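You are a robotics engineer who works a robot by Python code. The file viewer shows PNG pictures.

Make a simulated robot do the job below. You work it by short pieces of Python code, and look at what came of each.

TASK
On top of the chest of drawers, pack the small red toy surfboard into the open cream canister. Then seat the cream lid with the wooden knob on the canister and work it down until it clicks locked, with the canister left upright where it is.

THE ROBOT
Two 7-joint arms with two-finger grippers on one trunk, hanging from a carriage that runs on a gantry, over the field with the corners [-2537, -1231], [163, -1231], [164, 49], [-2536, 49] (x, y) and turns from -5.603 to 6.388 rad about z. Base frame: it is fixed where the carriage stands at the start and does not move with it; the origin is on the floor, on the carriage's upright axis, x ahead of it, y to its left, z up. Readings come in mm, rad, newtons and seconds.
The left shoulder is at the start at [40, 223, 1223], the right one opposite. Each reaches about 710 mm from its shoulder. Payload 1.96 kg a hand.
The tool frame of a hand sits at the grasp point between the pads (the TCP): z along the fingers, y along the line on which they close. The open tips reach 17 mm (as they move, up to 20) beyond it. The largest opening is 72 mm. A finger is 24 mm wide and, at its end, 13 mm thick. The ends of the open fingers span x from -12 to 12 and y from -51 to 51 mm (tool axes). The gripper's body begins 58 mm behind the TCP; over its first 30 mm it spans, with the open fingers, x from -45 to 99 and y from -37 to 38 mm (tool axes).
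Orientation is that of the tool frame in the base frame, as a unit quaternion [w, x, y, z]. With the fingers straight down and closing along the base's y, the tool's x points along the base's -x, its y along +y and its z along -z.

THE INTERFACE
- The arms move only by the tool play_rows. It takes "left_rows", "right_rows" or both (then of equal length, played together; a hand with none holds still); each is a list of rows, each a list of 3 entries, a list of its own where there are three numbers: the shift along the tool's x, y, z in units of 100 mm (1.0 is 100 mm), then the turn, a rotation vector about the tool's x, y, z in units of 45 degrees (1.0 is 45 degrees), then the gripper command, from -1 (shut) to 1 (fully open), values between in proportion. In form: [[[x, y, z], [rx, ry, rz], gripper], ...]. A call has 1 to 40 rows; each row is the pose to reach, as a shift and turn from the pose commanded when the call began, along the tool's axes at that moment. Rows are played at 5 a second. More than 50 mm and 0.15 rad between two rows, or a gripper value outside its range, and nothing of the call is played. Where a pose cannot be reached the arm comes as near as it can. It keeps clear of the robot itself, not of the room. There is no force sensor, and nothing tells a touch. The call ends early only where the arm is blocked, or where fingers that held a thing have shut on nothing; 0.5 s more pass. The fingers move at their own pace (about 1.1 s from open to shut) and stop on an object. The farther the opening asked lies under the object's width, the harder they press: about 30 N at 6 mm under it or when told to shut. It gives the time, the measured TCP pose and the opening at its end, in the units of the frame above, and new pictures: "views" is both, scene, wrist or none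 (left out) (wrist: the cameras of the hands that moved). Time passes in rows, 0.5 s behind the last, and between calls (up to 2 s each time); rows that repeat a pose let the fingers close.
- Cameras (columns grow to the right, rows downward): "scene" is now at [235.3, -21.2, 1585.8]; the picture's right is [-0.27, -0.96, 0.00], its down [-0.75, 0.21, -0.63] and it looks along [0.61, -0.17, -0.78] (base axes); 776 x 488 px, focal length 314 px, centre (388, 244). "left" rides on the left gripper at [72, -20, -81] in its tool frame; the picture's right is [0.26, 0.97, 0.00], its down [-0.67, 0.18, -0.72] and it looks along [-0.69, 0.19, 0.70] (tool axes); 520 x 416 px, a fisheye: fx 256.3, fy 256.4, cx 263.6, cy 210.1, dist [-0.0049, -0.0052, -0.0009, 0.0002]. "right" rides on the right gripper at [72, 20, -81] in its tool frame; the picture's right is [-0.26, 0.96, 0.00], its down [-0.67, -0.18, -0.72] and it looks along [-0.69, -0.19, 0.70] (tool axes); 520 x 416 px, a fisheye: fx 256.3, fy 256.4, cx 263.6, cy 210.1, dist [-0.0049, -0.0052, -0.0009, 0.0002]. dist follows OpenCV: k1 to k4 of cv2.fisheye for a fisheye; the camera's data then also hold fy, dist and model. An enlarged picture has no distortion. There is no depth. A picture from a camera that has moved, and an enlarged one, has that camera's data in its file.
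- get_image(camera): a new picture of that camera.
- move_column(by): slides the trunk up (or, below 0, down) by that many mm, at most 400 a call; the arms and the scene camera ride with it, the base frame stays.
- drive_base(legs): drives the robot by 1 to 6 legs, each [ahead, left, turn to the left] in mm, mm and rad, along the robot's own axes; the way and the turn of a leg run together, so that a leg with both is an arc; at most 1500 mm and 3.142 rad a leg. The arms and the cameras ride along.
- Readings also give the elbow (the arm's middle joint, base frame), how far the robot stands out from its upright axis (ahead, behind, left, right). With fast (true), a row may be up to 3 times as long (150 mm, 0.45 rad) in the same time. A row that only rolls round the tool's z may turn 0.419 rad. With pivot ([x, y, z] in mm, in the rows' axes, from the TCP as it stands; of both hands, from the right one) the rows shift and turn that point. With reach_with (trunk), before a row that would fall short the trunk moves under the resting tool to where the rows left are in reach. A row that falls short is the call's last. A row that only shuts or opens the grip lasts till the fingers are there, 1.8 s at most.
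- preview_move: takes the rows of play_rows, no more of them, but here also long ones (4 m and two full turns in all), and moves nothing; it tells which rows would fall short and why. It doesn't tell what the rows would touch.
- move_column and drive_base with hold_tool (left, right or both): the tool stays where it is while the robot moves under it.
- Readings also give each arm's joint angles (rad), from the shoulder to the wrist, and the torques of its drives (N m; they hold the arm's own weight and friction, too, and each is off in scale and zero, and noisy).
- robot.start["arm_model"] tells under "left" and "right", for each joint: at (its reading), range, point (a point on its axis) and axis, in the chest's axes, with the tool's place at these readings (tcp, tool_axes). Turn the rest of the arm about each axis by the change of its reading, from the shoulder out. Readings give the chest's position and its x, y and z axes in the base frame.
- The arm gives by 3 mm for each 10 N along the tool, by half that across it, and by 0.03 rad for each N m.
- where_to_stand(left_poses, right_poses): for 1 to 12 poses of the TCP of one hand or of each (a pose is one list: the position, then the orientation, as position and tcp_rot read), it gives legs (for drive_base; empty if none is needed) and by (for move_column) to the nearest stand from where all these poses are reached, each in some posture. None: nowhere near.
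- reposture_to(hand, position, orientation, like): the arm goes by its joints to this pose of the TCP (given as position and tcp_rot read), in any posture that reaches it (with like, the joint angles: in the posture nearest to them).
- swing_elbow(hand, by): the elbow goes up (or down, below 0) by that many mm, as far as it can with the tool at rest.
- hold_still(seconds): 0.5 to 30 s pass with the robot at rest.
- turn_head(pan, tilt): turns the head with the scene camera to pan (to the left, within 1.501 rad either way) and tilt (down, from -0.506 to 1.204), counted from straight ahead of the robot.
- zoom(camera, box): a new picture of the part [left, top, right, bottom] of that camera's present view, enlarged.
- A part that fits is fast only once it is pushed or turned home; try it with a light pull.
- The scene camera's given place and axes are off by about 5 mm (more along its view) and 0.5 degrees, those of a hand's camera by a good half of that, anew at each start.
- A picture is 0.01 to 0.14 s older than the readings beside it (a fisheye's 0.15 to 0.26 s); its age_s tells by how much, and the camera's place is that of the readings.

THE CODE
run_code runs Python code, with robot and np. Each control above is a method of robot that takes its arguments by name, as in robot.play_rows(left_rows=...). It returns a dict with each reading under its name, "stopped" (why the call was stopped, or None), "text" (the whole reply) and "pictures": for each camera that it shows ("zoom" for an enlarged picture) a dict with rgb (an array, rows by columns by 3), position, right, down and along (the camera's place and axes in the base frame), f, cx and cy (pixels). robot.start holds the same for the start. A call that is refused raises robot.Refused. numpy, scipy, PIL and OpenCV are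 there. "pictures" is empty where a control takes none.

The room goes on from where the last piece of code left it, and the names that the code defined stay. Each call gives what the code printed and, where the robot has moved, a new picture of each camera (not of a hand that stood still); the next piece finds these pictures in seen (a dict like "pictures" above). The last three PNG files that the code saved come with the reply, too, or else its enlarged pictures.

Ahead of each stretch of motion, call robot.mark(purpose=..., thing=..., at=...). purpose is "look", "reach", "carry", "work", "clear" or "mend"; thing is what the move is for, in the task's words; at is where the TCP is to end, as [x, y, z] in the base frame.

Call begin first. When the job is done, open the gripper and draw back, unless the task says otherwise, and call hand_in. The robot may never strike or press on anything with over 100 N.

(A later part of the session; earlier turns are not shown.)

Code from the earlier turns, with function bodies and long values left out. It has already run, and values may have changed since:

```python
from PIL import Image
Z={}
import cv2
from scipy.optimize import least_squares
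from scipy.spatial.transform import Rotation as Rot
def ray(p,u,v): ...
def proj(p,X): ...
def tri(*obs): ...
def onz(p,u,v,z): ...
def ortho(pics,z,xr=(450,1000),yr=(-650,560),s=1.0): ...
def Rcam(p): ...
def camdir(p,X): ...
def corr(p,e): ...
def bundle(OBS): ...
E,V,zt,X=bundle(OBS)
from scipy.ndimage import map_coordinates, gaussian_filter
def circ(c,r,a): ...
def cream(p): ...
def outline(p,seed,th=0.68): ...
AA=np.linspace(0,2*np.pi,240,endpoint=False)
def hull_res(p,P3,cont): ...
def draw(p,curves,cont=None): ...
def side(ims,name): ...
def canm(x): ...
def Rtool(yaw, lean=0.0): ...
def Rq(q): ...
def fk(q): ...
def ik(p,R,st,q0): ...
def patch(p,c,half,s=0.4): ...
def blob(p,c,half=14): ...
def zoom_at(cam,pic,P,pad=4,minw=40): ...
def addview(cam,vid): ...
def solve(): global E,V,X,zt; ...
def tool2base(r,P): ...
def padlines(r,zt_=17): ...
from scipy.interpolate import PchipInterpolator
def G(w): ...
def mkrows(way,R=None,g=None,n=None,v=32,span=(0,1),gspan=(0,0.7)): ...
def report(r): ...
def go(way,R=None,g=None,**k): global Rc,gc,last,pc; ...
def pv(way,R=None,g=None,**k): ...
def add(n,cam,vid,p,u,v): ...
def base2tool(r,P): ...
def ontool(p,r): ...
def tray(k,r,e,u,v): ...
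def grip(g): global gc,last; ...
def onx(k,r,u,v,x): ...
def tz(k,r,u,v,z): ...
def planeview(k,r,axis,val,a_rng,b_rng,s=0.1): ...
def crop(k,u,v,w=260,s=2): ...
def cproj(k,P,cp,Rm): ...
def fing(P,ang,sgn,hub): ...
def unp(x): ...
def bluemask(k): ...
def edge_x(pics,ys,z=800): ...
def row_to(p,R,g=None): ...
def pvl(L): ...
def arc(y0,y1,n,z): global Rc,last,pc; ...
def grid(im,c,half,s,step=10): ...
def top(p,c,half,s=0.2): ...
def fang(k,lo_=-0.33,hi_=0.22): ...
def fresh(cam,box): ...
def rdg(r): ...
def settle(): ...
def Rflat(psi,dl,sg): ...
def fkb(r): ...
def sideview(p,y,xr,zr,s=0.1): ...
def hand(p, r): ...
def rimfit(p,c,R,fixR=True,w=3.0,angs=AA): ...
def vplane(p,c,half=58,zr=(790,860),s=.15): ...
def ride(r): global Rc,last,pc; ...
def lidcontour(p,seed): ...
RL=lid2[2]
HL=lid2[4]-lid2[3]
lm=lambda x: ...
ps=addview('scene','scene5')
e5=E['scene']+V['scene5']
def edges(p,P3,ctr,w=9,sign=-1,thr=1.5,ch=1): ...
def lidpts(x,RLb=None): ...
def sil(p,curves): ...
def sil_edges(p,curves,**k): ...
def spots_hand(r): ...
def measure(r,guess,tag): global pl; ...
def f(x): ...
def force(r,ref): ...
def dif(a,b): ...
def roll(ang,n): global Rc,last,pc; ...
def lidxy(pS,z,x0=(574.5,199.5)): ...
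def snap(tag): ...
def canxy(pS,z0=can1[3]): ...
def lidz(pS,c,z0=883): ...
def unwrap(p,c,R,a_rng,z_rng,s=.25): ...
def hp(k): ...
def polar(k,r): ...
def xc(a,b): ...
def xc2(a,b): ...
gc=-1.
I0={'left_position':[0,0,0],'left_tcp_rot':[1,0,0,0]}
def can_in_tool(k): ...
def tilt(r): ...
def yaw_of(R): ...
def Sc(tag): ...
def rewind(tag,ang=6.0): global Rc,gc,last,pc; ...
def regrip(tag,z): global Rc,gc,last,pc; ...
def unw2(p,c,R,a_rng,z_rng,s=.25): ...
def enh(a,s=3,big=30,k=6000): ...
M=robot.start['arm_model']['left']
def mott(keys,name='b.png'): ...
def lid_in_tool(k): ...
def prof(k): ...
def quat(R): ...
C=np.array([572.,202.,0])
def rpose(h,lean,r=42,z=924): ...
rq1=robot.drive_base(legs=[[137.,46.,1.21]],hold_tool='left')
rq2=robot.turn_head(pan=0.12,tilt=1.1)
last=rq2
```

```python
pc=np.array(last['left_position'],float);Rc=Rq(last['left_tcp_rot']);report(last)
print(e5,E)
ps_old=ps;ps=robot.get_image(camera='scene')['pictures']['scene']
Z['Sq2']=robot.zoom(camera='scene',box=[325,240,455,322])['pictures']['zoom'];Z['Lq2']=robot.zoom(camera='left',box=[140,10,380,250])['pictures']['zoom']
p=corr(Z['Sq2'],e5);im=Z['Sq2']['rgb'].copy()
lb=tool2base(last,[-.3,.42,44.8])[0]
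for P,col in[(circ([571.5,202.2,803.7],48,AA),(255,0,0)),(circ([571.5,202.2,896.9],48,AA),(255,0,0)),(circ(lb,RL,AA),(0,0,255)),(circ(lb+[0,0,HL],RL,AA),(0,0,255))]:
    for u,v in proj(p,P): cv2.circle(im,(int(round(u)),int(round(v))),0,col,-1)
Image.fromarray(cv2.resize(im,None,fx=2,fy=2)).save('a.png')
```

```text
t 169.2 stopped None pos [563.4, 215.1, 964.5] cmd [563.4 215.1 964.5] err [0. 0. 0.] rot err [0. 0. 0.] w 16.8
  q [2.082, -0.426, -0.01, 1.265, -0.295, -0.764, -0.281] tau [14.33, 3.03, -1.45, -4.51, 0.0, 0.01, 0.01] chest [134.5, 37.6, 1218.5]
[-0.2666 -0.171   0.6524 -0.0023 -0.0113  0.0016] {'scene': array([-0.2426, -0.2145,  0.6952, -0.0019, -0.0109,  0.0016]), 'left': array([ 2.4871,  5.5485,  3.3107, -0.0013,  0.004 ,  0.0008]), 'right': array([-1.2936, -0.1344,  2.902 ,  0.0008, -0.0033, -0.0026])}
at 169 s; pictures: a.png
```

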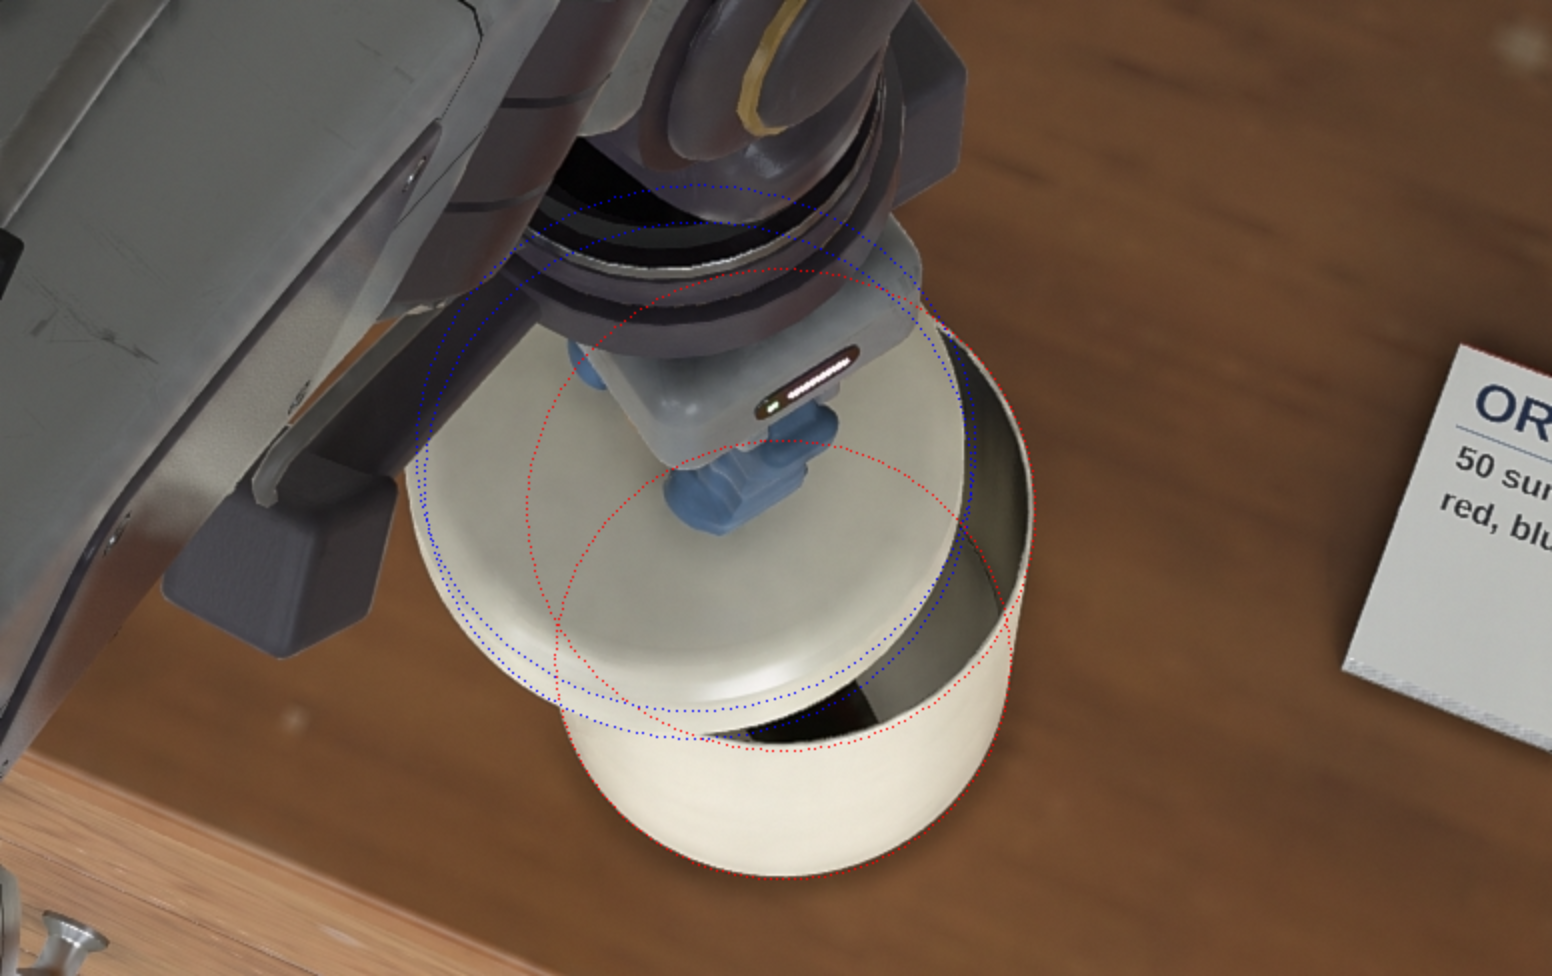

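```python
pr=np.array(last['right_position'],float);Rr=Rq(last['right_tcp_rot']);gr=1.0
def rows_from(p0,R0,g0,way,R,g,n,span=(0,1),gspan=(0,.7),tspan=(0,1)):
    R=R0 if R is None else R;g=g0 if g is None else g
    W=np.vstack([p0,way]).astype(float);d=np.r_[0,np.cumsum(np.linalg.norm(np.diff(W,axis=0),axis=1)+1e-6)]
    f=PchipInterpolator(d/d[-1],W);rv=Rot.from_matrix(R0.T@R).as_rotvec();rows=[]
    for i in range(1,n+1):
        t=np.clip((i/n-tspan[0])/(tspan[1]-tspan[0]),0,1);s=t*t*(3-2*t);sr=np.clip((s-span[0])/(span[1]-span[0]),0,1);sg=np.clip((t-gspan[0])/(gspan[1]-gspan[0]),0,1)
        rows.append([[float(a) for a in R0.T@(f(s)-p0)/100],[float(a) for a in rv*sr/(np.pi/4)],float(g0+(g-g0)*sg)])
    return rows,W[-1],R,g
def rep2(r):
    report(r);print(' R pos',r['right_position'],'cmd',pr.round(1),'err',(np.array(r['right_position'])-pr).round(1),'rot err',Rot.from_matrix(Rq(r['right_tcp_rot'])@Rr.T).as_rotvec().round(4),'w',r['right_gripper_width']);print('  q',r['right_joint angles'],'tau',r['right_joint torques'])
def go2(L,Rt,n,preview=False):
    global pc,Rc,gc,pr,Rr,gr,last
    k={}
    if L: a=rows_from(pc,Rc,gc,n=n,**dict(dict(R=None,g=None),**L));k['left_rows']=a[0]
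    if Rt: b=rows_from(pr,Rr,gr,n=n,**dict(dict(R=None,g=None),**Rt));k['right_rows']=b[0]
    t=robot.preview_move(**k)['text']
    if preview or not t.startswith('every'): print(t);return None
    r=robot.play_rows(**k);last=r
    if L: pc,Rc,gc=a[1:]
    if Rt: pr,Rr,gr=b[1:]
    rep2(r)
    if r['stopped'] or 'short' in r['text']: print(r['text'])
    return r
C=np.array([571.7,200.8,0])
for lean in (35,42,50,58):
    p,R=rpose(0.27,lean)
    print(lean);go2(dict(way=[C+[0,0,920]],R=Rtool(-74.5)),dict(way=[p+[30,-170,120],p-R[:,2]*40+[0,0,15],p-[0,0,6]],R=R,g=-1.,span=(0,.85)),n=24,preview=True)
```

```text
35
every row is in reach
42
every row is in reach
50
every row is in reach
58
every row is in reach
at 169 s; pictures: scene
```

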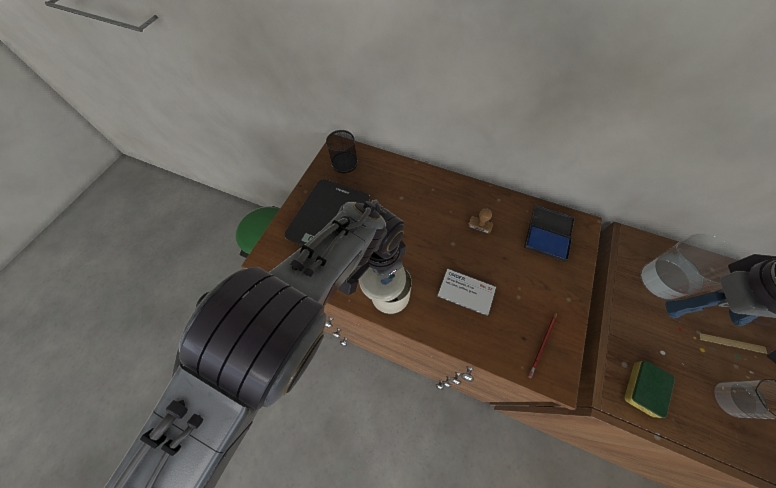

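```python
pR,RR=rpose(0.27,55)
robot.mark(purpose='carry',thing='cream lid with the wooden knob',at=[571.7,200.8,946.])
rq3=go2(dict(way=[C+[0,0,955],C+[0,0,946]],R=Rtool(-35),tspan=(0.2,1)),dict(way=[pR+[35,-210,135],pR-RR[:,2]*60+[0,0,20]],R=RR,g=-1.,span=(0,.95)),n=15)
settle();settle()
def snap2(tag,right=True):
    Z['S'+tag]=robot.zoom(camera='scene',box=[340,240,470,322])['pictures']['zoom'];Z['L'+tag]=robot.zoom(camera='left',box=[140,10,380,250])['pictures']['zoom']
snap2('q3')
def overlay(tag,r,c=(571.5,202.2)):
    p=corr(Z['S'+tag],e5);im=cv2.resize(Z['S'+tag]['rgb'],None,fx=2,fy=2)
    lb=tool2base(r,[-.3,.42,44.8])[0]
    for P,col in[(circ([c[0],c[1],803.7],48,AA),(255,0,0)),(circ([c[0],c[1],896.9],48,AA),(255,0,0)),(circ(lb,RL,AA),(0,0,255)),(circ(lb+[0,0,HL],RL,AA),(0,0,255))]:
        for u,v in proj(p,P): cv2.circle(im,(int(round(2*u+.5)),int(round(2*v+.5))),0,col,-1)
    Image.fromarray(im).save('a.png')
overlay('q3',rq3);print(can_in_tool('Lq3'),lid_in_tool('Lq3'))
```

```text
t 172.5 stopped None pos [572.1, 200.2, 948.5] cmd [571.7 200.8 946. ] err [ 0.4 -0.6  2.5] rot err [-0.0006 -0.0019 -0.0029] w 16.8
  q [1.991, -0.34, 0.243, 1.185, 0.122, -0.778, -0.564] tau [14.25, 2.49, 0.32, -4.46, 0.07, 0.04, 0.0] chest [134.4, 37.6, 1218.8]
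 R pos [595.6, 112.9, 980.2] cmd [596.  113.  978.4] err [-0.4 -0.1  1.8] rot err [-0.003   0.0014  0.0047] w 0.0
  q [1.785, 0.377, 0.538, 1.342, -0.421, -0.641, 0.047] tau [9.86, -0.64, 4.04, -1.5, -1.9, 0.1, 0.03]
(array([ -0.3,   0.2, 144.4]), 0.05) (array([-0.29,  0.45, 44.86]), 0.13)
at 172 s; pictures: scene, right, left, a.png
```

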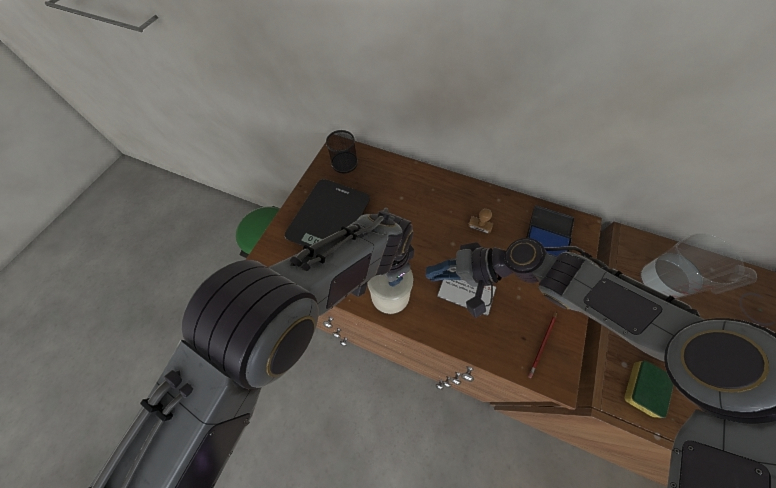

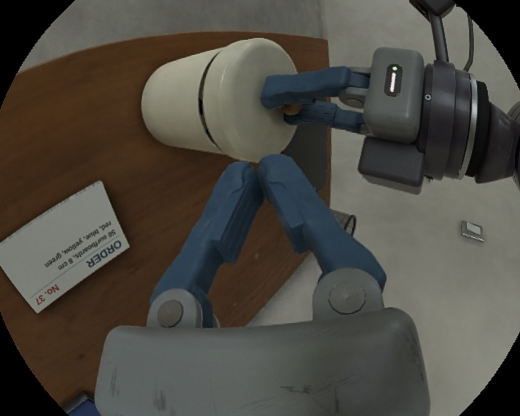

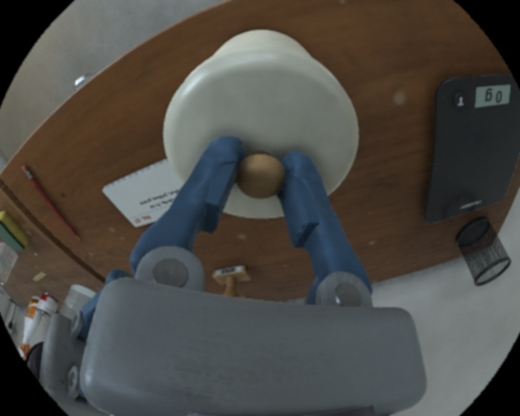

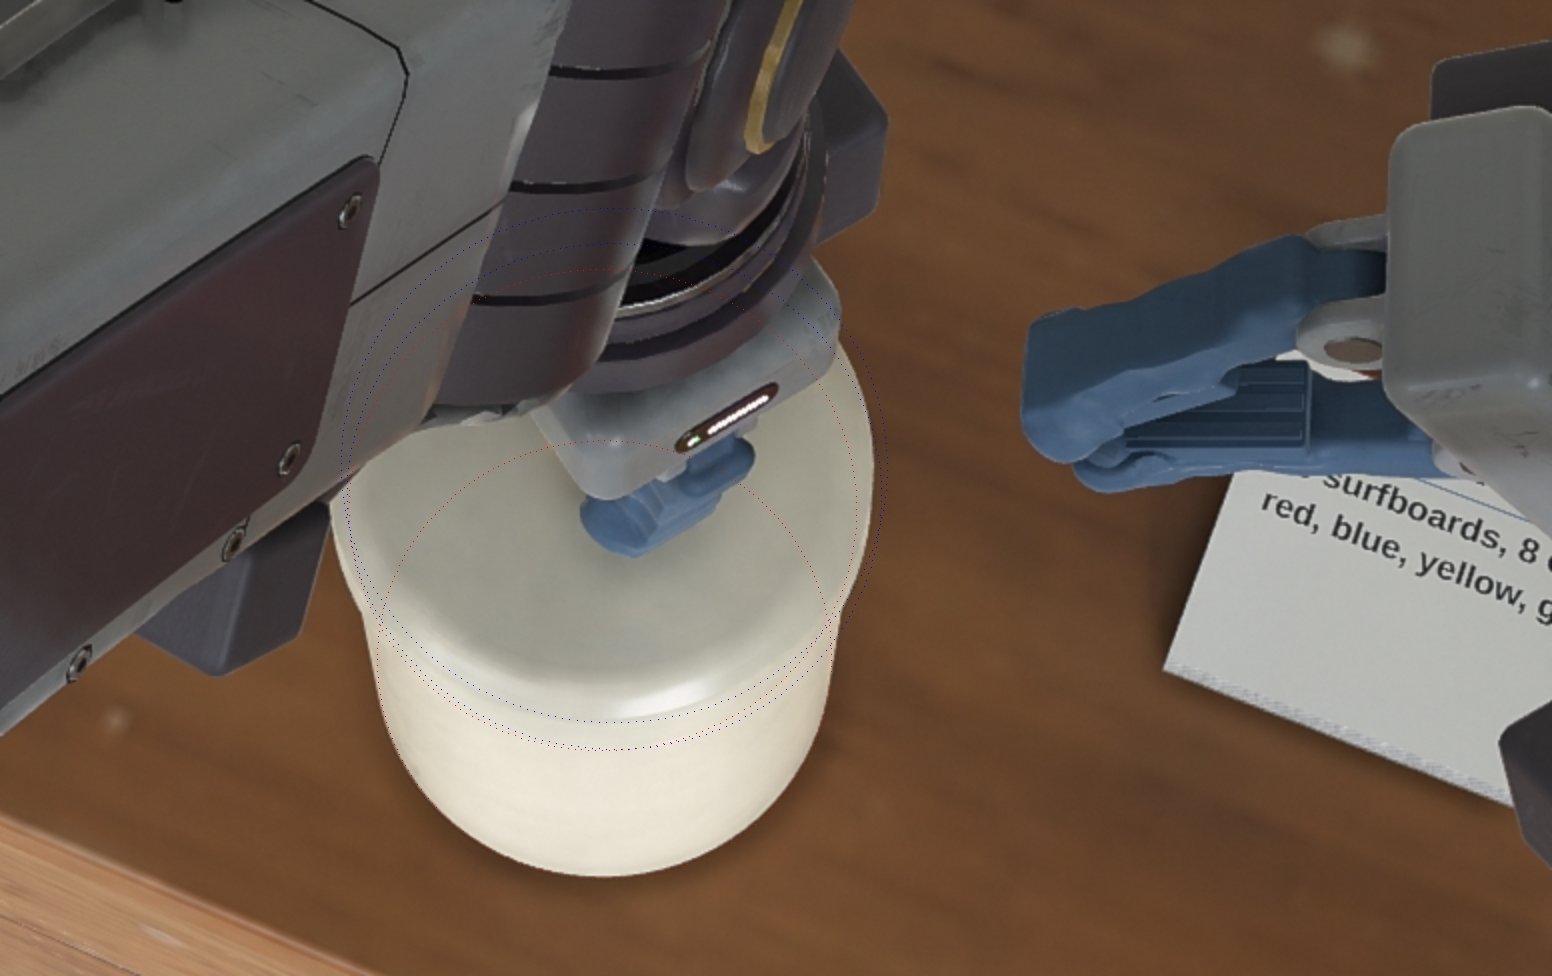

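```python
def snapR(tag,box=[125,20,325,180]): Z['R'+tag]=robot.zoom(camera='right',box=box)['pictures']['zoom']
snapR('q3')
robot.mark(purpose='carry',thing='cream lid with the wooden knob',at=[571.7,200.8,925.])
rq4=go2(dict(way=[C+[0,0,921.]]),None,n=8)
settle();settle();snap2('q4');snapR('q4');print(can_in_tool('Lq4'),lid_in_tool('Lq4'),force(rq4,rq3))
rr=lambda k:cv2.resize(np.rot90(Z[k]['rgb']).copy(),None,fx=1.8,fy=1.8,interpolation=cv2.INTER_CUBIC)
side([rr('Rq3'),rr('Rq4')],'a.png')
```

```text
t 174.2 stopped None pos [571.9, 200.9, 926.4] cmd [571.7 200.8 921. ] err [0.2 0.1 5.4] rot err [ 0.      0.     -0.0029] w 16.8
  q [1.923, -0.349, 0.22, 1.143, 0.122, -0.754, -0.567] tau [10.27, 1.57, -0.41, -3.28, 0.11, 0.45, 0.01] chest [134.0, 38.2, 1219.8]
 R pos [595.9, 113.2, 980.2] cmd [596.  113.  978.4] err [-0.1  0.2  1.8] rot err [-0.0029  0.0006  0.002 ] w 0.0
  q [1.785, 0.375, 0.538, 1.342, -0.421, -0.637, 0.045] tau [9.85, -0.54, 3.93, -1.53, -1.89, 0.06, 0.03]
(array([ -0.1,   0.3, 122.7]), 0.05) (array([-0.31,  0.44, 44.85]), 0.14) [-3.2 -0.1 11.5]
at 174 s; pictures: scene, left, a.png
```

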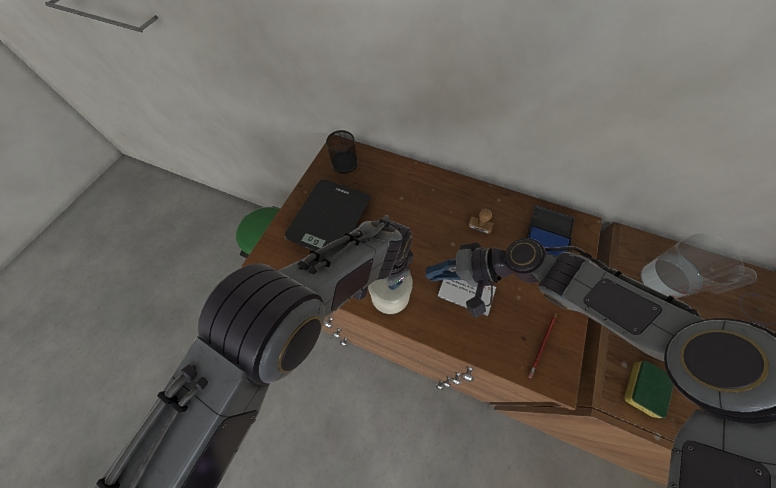

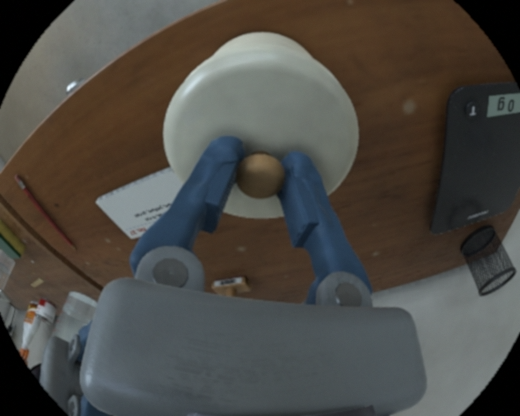

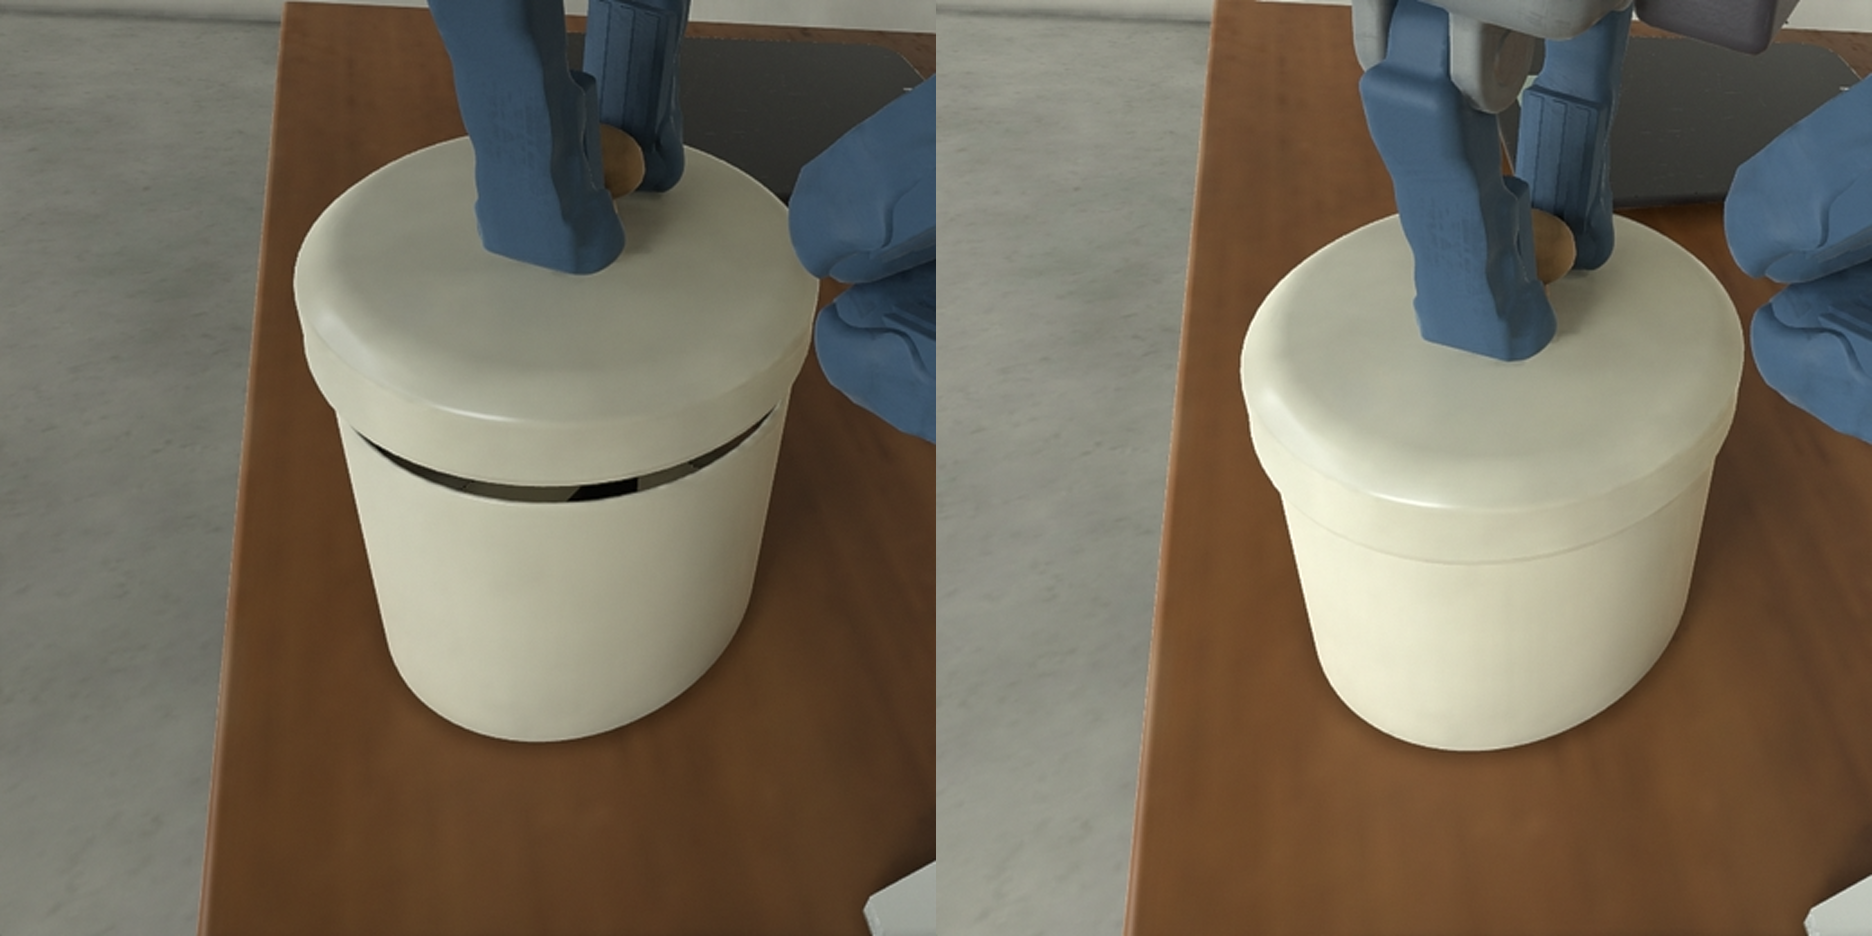

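```python
robot.mark(purpose='work',thing='cream lid with the wooden knob',at=[571.7,200.8,925.])
rq5=roll(np.radians(39.5),4);rep2(rq5)
settle();settle();snap2('q5');snapR('q5');print(can_in_tool('Lq5'),lid_in_tool('Lq5'),force(rq5,rq3))
Z['Rq5w']=robot.get_image(camera='right')['pictures']['right']
side([rr('Rq4'),rr('Rq5')],'a.png')
p=corr(Z['Sq5'],e5);im=cv2.resize(Z['Sq5']['rgb'],None,fx=2,fy=2)
for x in (-40,-50,-60,-70):
  for z,col in ((-60,(255,0,0)),(-100,(0,255,0))):
    uv=proj(p,tool2base(rq5,[[x,-25,z],[x,25,z]])+[0,2.3,0])*2;cv2.line(im,tuple(map(int,uv[0])),tuple(map(int,uv[1])),col,1)
Image.fromarray(im).save('b.png')
```

```text
t 175.4 stopped None pos [573.6, 202.6, 926.3] cmd [571.7 200.8 921. ] err [1.9 1.8 5.3] rot err [0.     0.     0.0149] w 16.8
  q [1.922, -0.358, 0.192, 1.138, 0.08, -0.759, -1.215] tau [8.66, 0.63, -0.29, -2.01, -0.21, 0.05, -0.23] chest [135.2, 37.5, 1220.8]
t 175.4 stopped None pos [573.6, 202.6, 926.3] cmd [571.7 200.8 921. ] err [1.9 1.8 5.3] rot err [0.     0.     0.0149] w 16.8
  q [1.922, -0.358, 0.192, 1.138, 0.08, -0.759, -1.215] tau [8.66, 0.63, -0.29, -2.01, -0.21, 0.05, -0.23] chest [135.2, 37.5, 1220.8]
 R pos [597.1, 113.4, 980.9] cmd [596.  113.  978.4] err [1.1 0.4 2.5] rot err [-0.0033 -0.0031 -0.    ] w 0.0
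  q [1.785, 0.377, 0.538, 1.344, -0.421, -0.637, 0.047] tau [9.92, -0.73, 3.93, -1.46, -1.9, 0.06, 0.02]
(array([ -0. ,   0.3, 123. ]), 0.07) (array([-0.28,  0.43, 44.78]), 0.14) [-0.8  0.7 13.7]
at 175 s; pictures: scene, left, a.png, b.png
```

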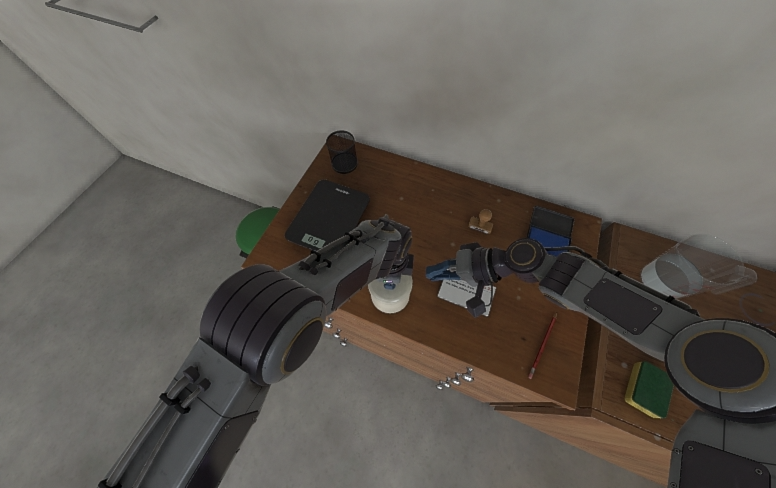

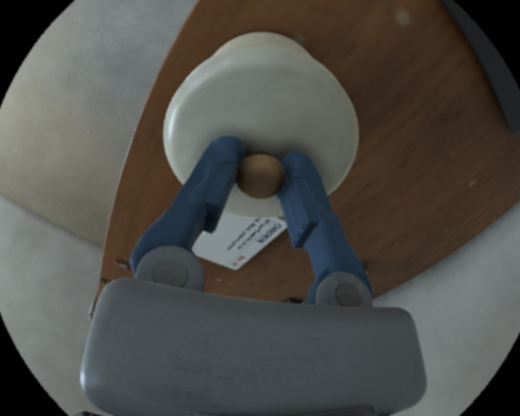

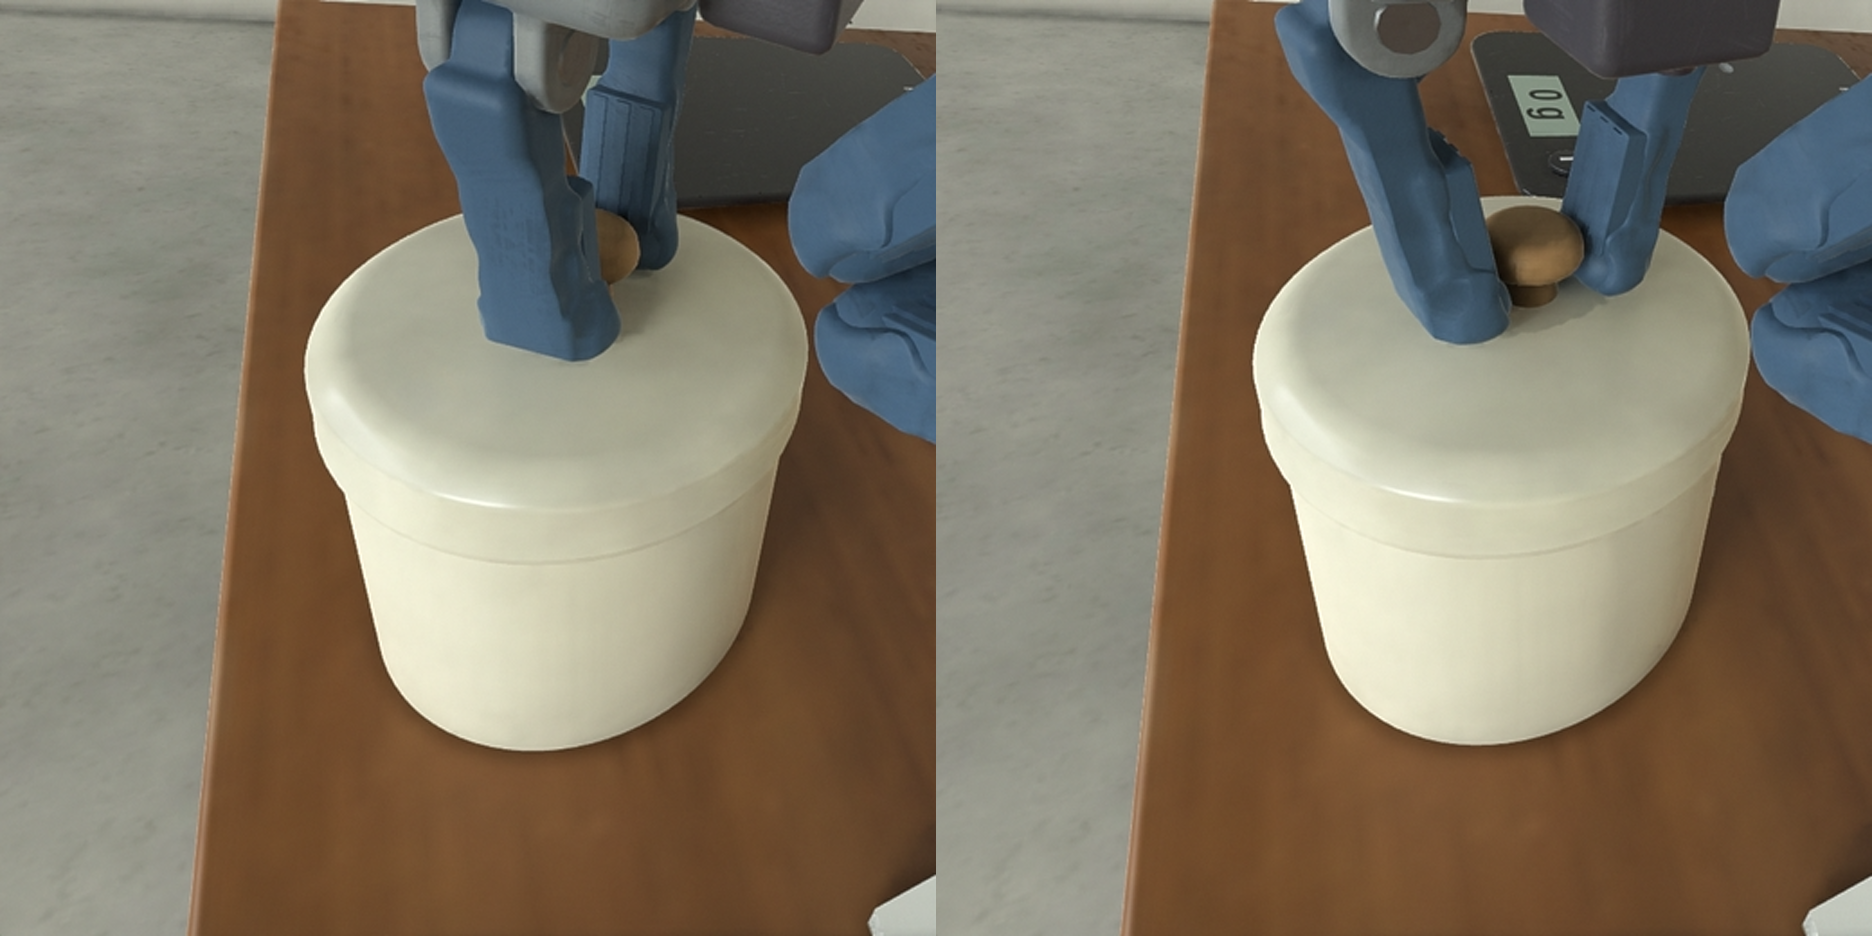

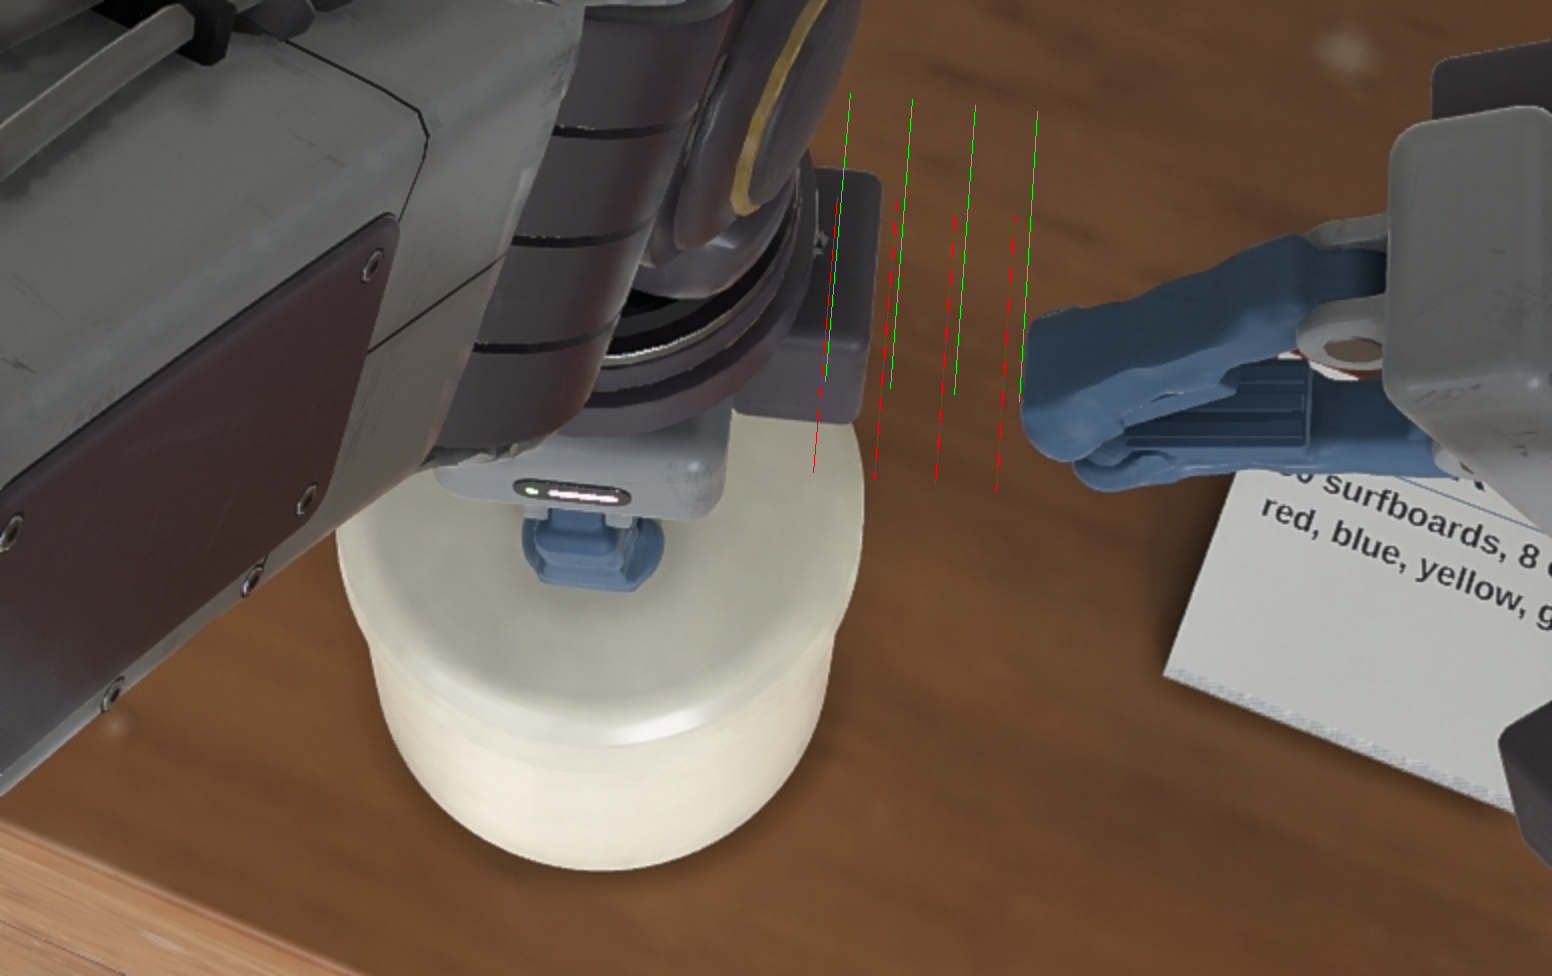

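```python
C=np.array([572.8,203.,0]);pR,RR=rpose(0.27,55,r=41,z=920)
robot.mark(purpose='reach',thing='cream lid with the wooden knob',at=list(map(float,pR)))
rq6=go2(None,dict(way=[pR-RR[:,2]*8+[0,0,8],pR]),n=7)
settle();settle();snap2('q6');snapR('q6',[120,40,380,280]);print(can_in_tool('Lq6'),lid_in_tool('Lq6'),force(rq6,rq3))
MR=robot.start['arm_model']['right']
def forceR(r,ref):
    global M
    M0=M;M=MR
    try: p,R,pts,ax=fk(np.array(r['right_joint angles']))
    finally: M=M0
    A=np.array(r['chest axes']).T;J=(A@np.cross(ax,p-pts).T)/1000;dt=np.array(r['right_joint torques'])-np.array(ref['right_joint torques'])
    return (-np.linalg.lstsq(J.T,dt,rcond=None)[0]).round(1),(-J[2]).round(3)
print(forceR(rq6,rq5))
side([Z['Sq6']['rgb'],np.rot90(Z['Rq6']['rgb']).copy()],'a.png')
```

```text
t 177.0 stopped None pos [573.6, 202.5, 926.2] cmd [571.7 200.8 921. ] err [1.9 1.7 5.2] rot err [-0.0012 -0.0016  0.0005] w 16.8
  q [1.922, -0.36, 0.19, 1.138, 0.077, -0.757, -1.223] tau [8.78, 0.72, -0.07, -2.1, -0.14, 0.12, -0.01] chest [135.2, 37.5, 1220.9]
 R pos [582.2, 165.3, 921.1] cmd [583.7 163.5 920. ] err [-1.5  1.8  1.1] rot err [-0.0008 -0.0019  0.0028] w 0.0
  q [1.562, 0.209, 0.604, 1.121, -0.414, -0.586, 0.049] tau [9.7, -0.15, 3.0, -0.94, -1.52, 0.0, 0.01]
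(array([  0. ,   0.2, 122.8]), 0.07) (array([-0.28,  0.41, 44.77]), 0.12) [-1.   0.9 13.5]
(array([ 1.1,  2.8, -0.2]), array([-0.427,  0.002, -0.307,  0.09 ,  0.175, -0.007, -0.   ]))
at 177 s; pictures: scene, right, a.png
```

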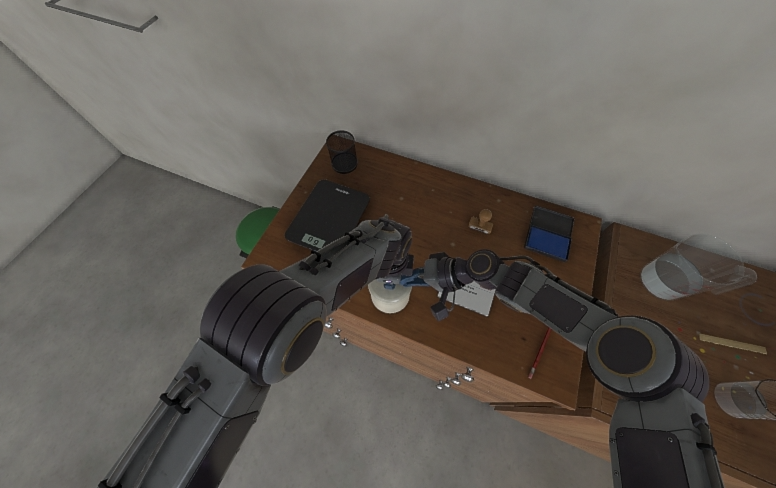

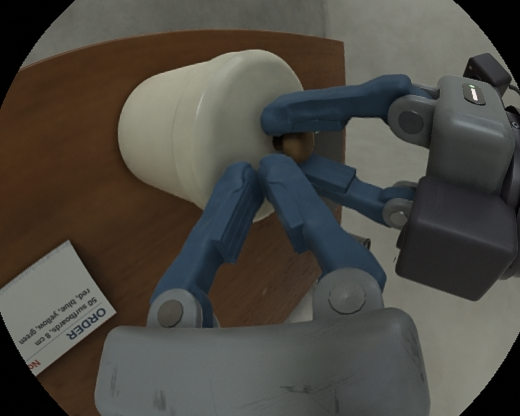

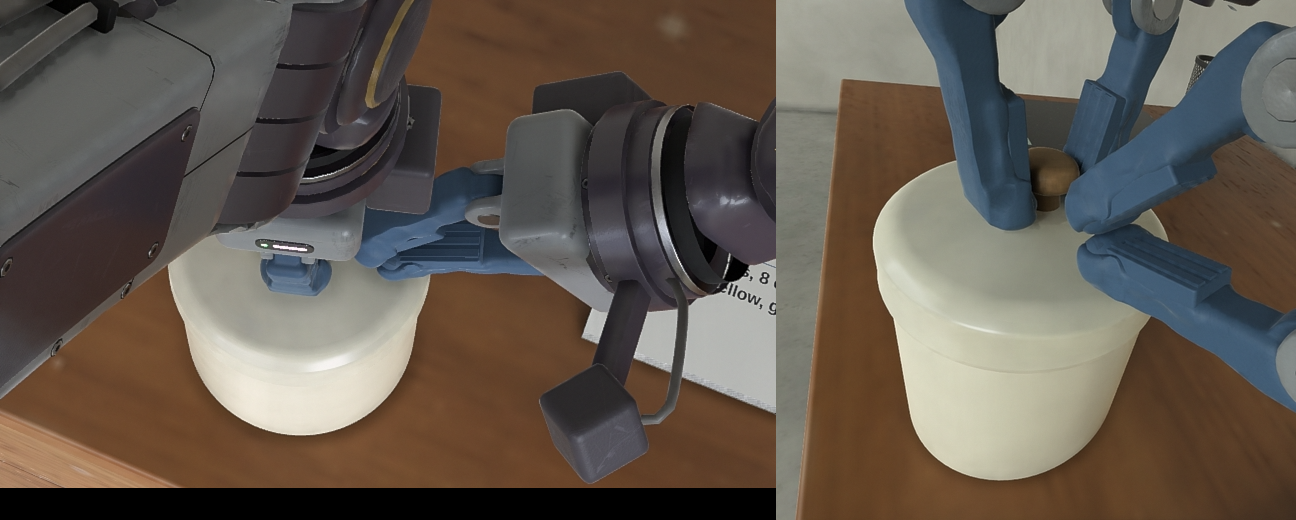

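```python
robot.mark(purpose='work',thing='cream lid with the wooden knob',at=[572.5,201.7,923.])
def fix(r):
    global pc,Rc,pr,Rr
    if r['stopped']: pc=np.array(r['left_position'],float);Rc=Rq(r['left_tcp_rot']);pr=np.array(r['right_position'],float);Rr=Rq(r['right_tcp_rot'])
rq7=go2(dict(way=[np.array([572.5,201.7,918.])]),dict(way=[pR+[0,0,-7]]),n=5);fix(rq7)
settle();settle();snap2('q7');snapR('q7',[120,40,380,280]);print(can_in_tool('Lq7'),lid_in_tool('Lq7'),force(rq7,rq3),forceR(rq7,rq6)[0])
side([rr('Rq6'),rr('Rq7')],'a.png')
```

```text
t 178.2 stopped None pos [574.0, 202.6, 926.2] cmd [572.5 201.7 918. ] err [1.5 0.9 8.2] rot err [0.0012 0.0016 0.0061] w 16.8
  q [1.918, -0.36, 0.188, 1.131, 0.079, -0.764, -1.22] tau [7.0, 1.28, -1.24, -1.74, 0.33, 0.86, -0.11] chest [135.1, 37.2, 1221.1]
 R pos [584.7, 164.6, 920.2] cmd [583.7 163.5 913. ] err [1.  1.1 7.2] rot err [ 0.0065 -0.0019  0.0091] w 0.0
  q [1.548, 0.209, 0.607, 1.1, -0.422, -0.599, 0.045] tau [5.14, 1.03, -1.18, -1.13, 2.72, 0.78, -0.01]
(array([ -0.1,   0.2, 122.8]), 0.07) (array([-0.28,  0.41, 44.76]), 0.12) [-4.7 -1.2 20.6] [-5.3 -1.5 15.7]
at 178 s; pictures: scene, a.png
```

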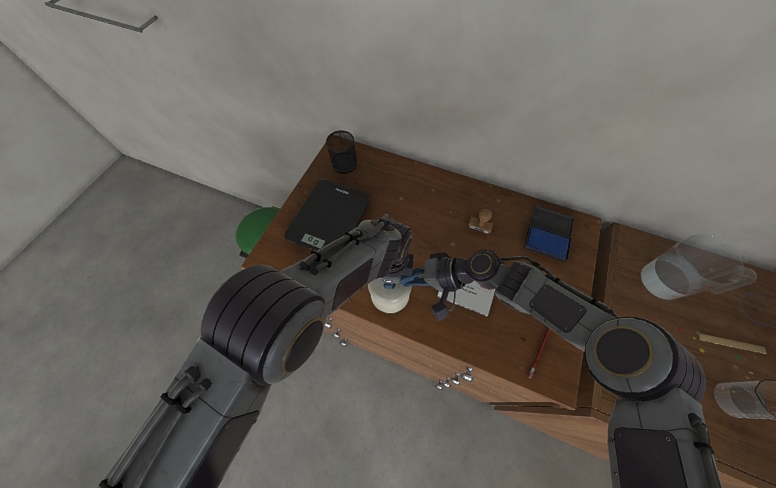

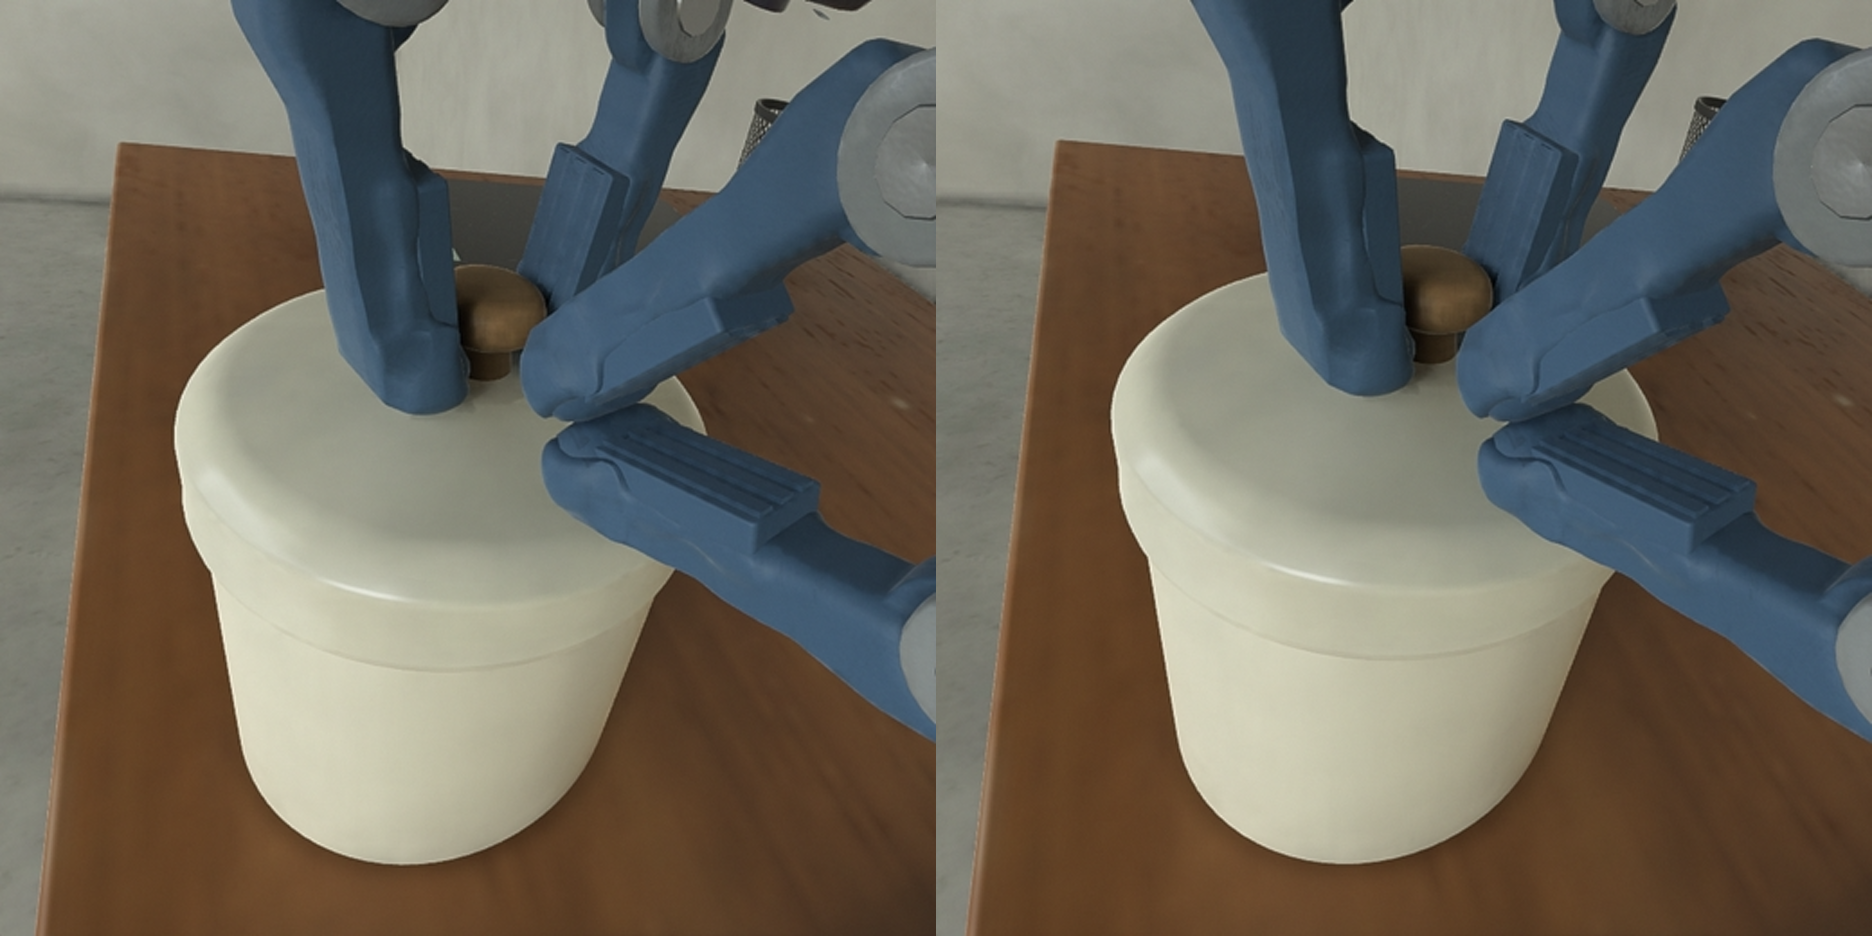

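```python
rq8=go2(dict(way=[np.array([572.5,201.7,916.5])]),dict(way=[pR+[0,0,-9.3]]),n=3);fix(rq8)
settle();settle();snap2('q8');snapR('q8',[120,40,380,280]);print(can_in_tool('Lq8'),lid_in_tool('Lq8'),force(rq8,rq3),forceR(rq8,rq6)[0])
side([rr('Rq7'),rr('Rq8')],'a.png')
```

```text
t 179.0 stopped None pos [574.3, 202.2, 926.4] cmd [572.5 201.7 916.5] err [1.8 0.5 9.9] rot err [0.0012 0.0016 0.0077] w 16.8
  q [1.918, -0.36, 0.188, 1.133, 0.079, -0.764, -1.22] tau [4.96, 1.03, -0.64, -0.9, 0.03, 0.89, -0.17] chest [135.5, 37.2, 1221.1]
 R pos [585.0, 164.7, 920.1] cmd [583.7 163.5 910.7] err [1.3 1.2 9.4] rot err [ 0.0111 -0.0031  0.0081] w 0.0
  q [1.545, 0.209, 0.609, 1.098, -0.426, -0.6, 0.045] tau [3.54, 0.15, -2.07, -1.65, 4.06, 1.03, 0.03]
(array([ -0. ,   0.2, 122.8]), 0.07) (array([-0.27,  0.4 , 44.76]), 0.13) [-4.9 -0.2 25.2] [-8.3 -6.2 22.8]
at 179 s; pictures: scene, a.png
```

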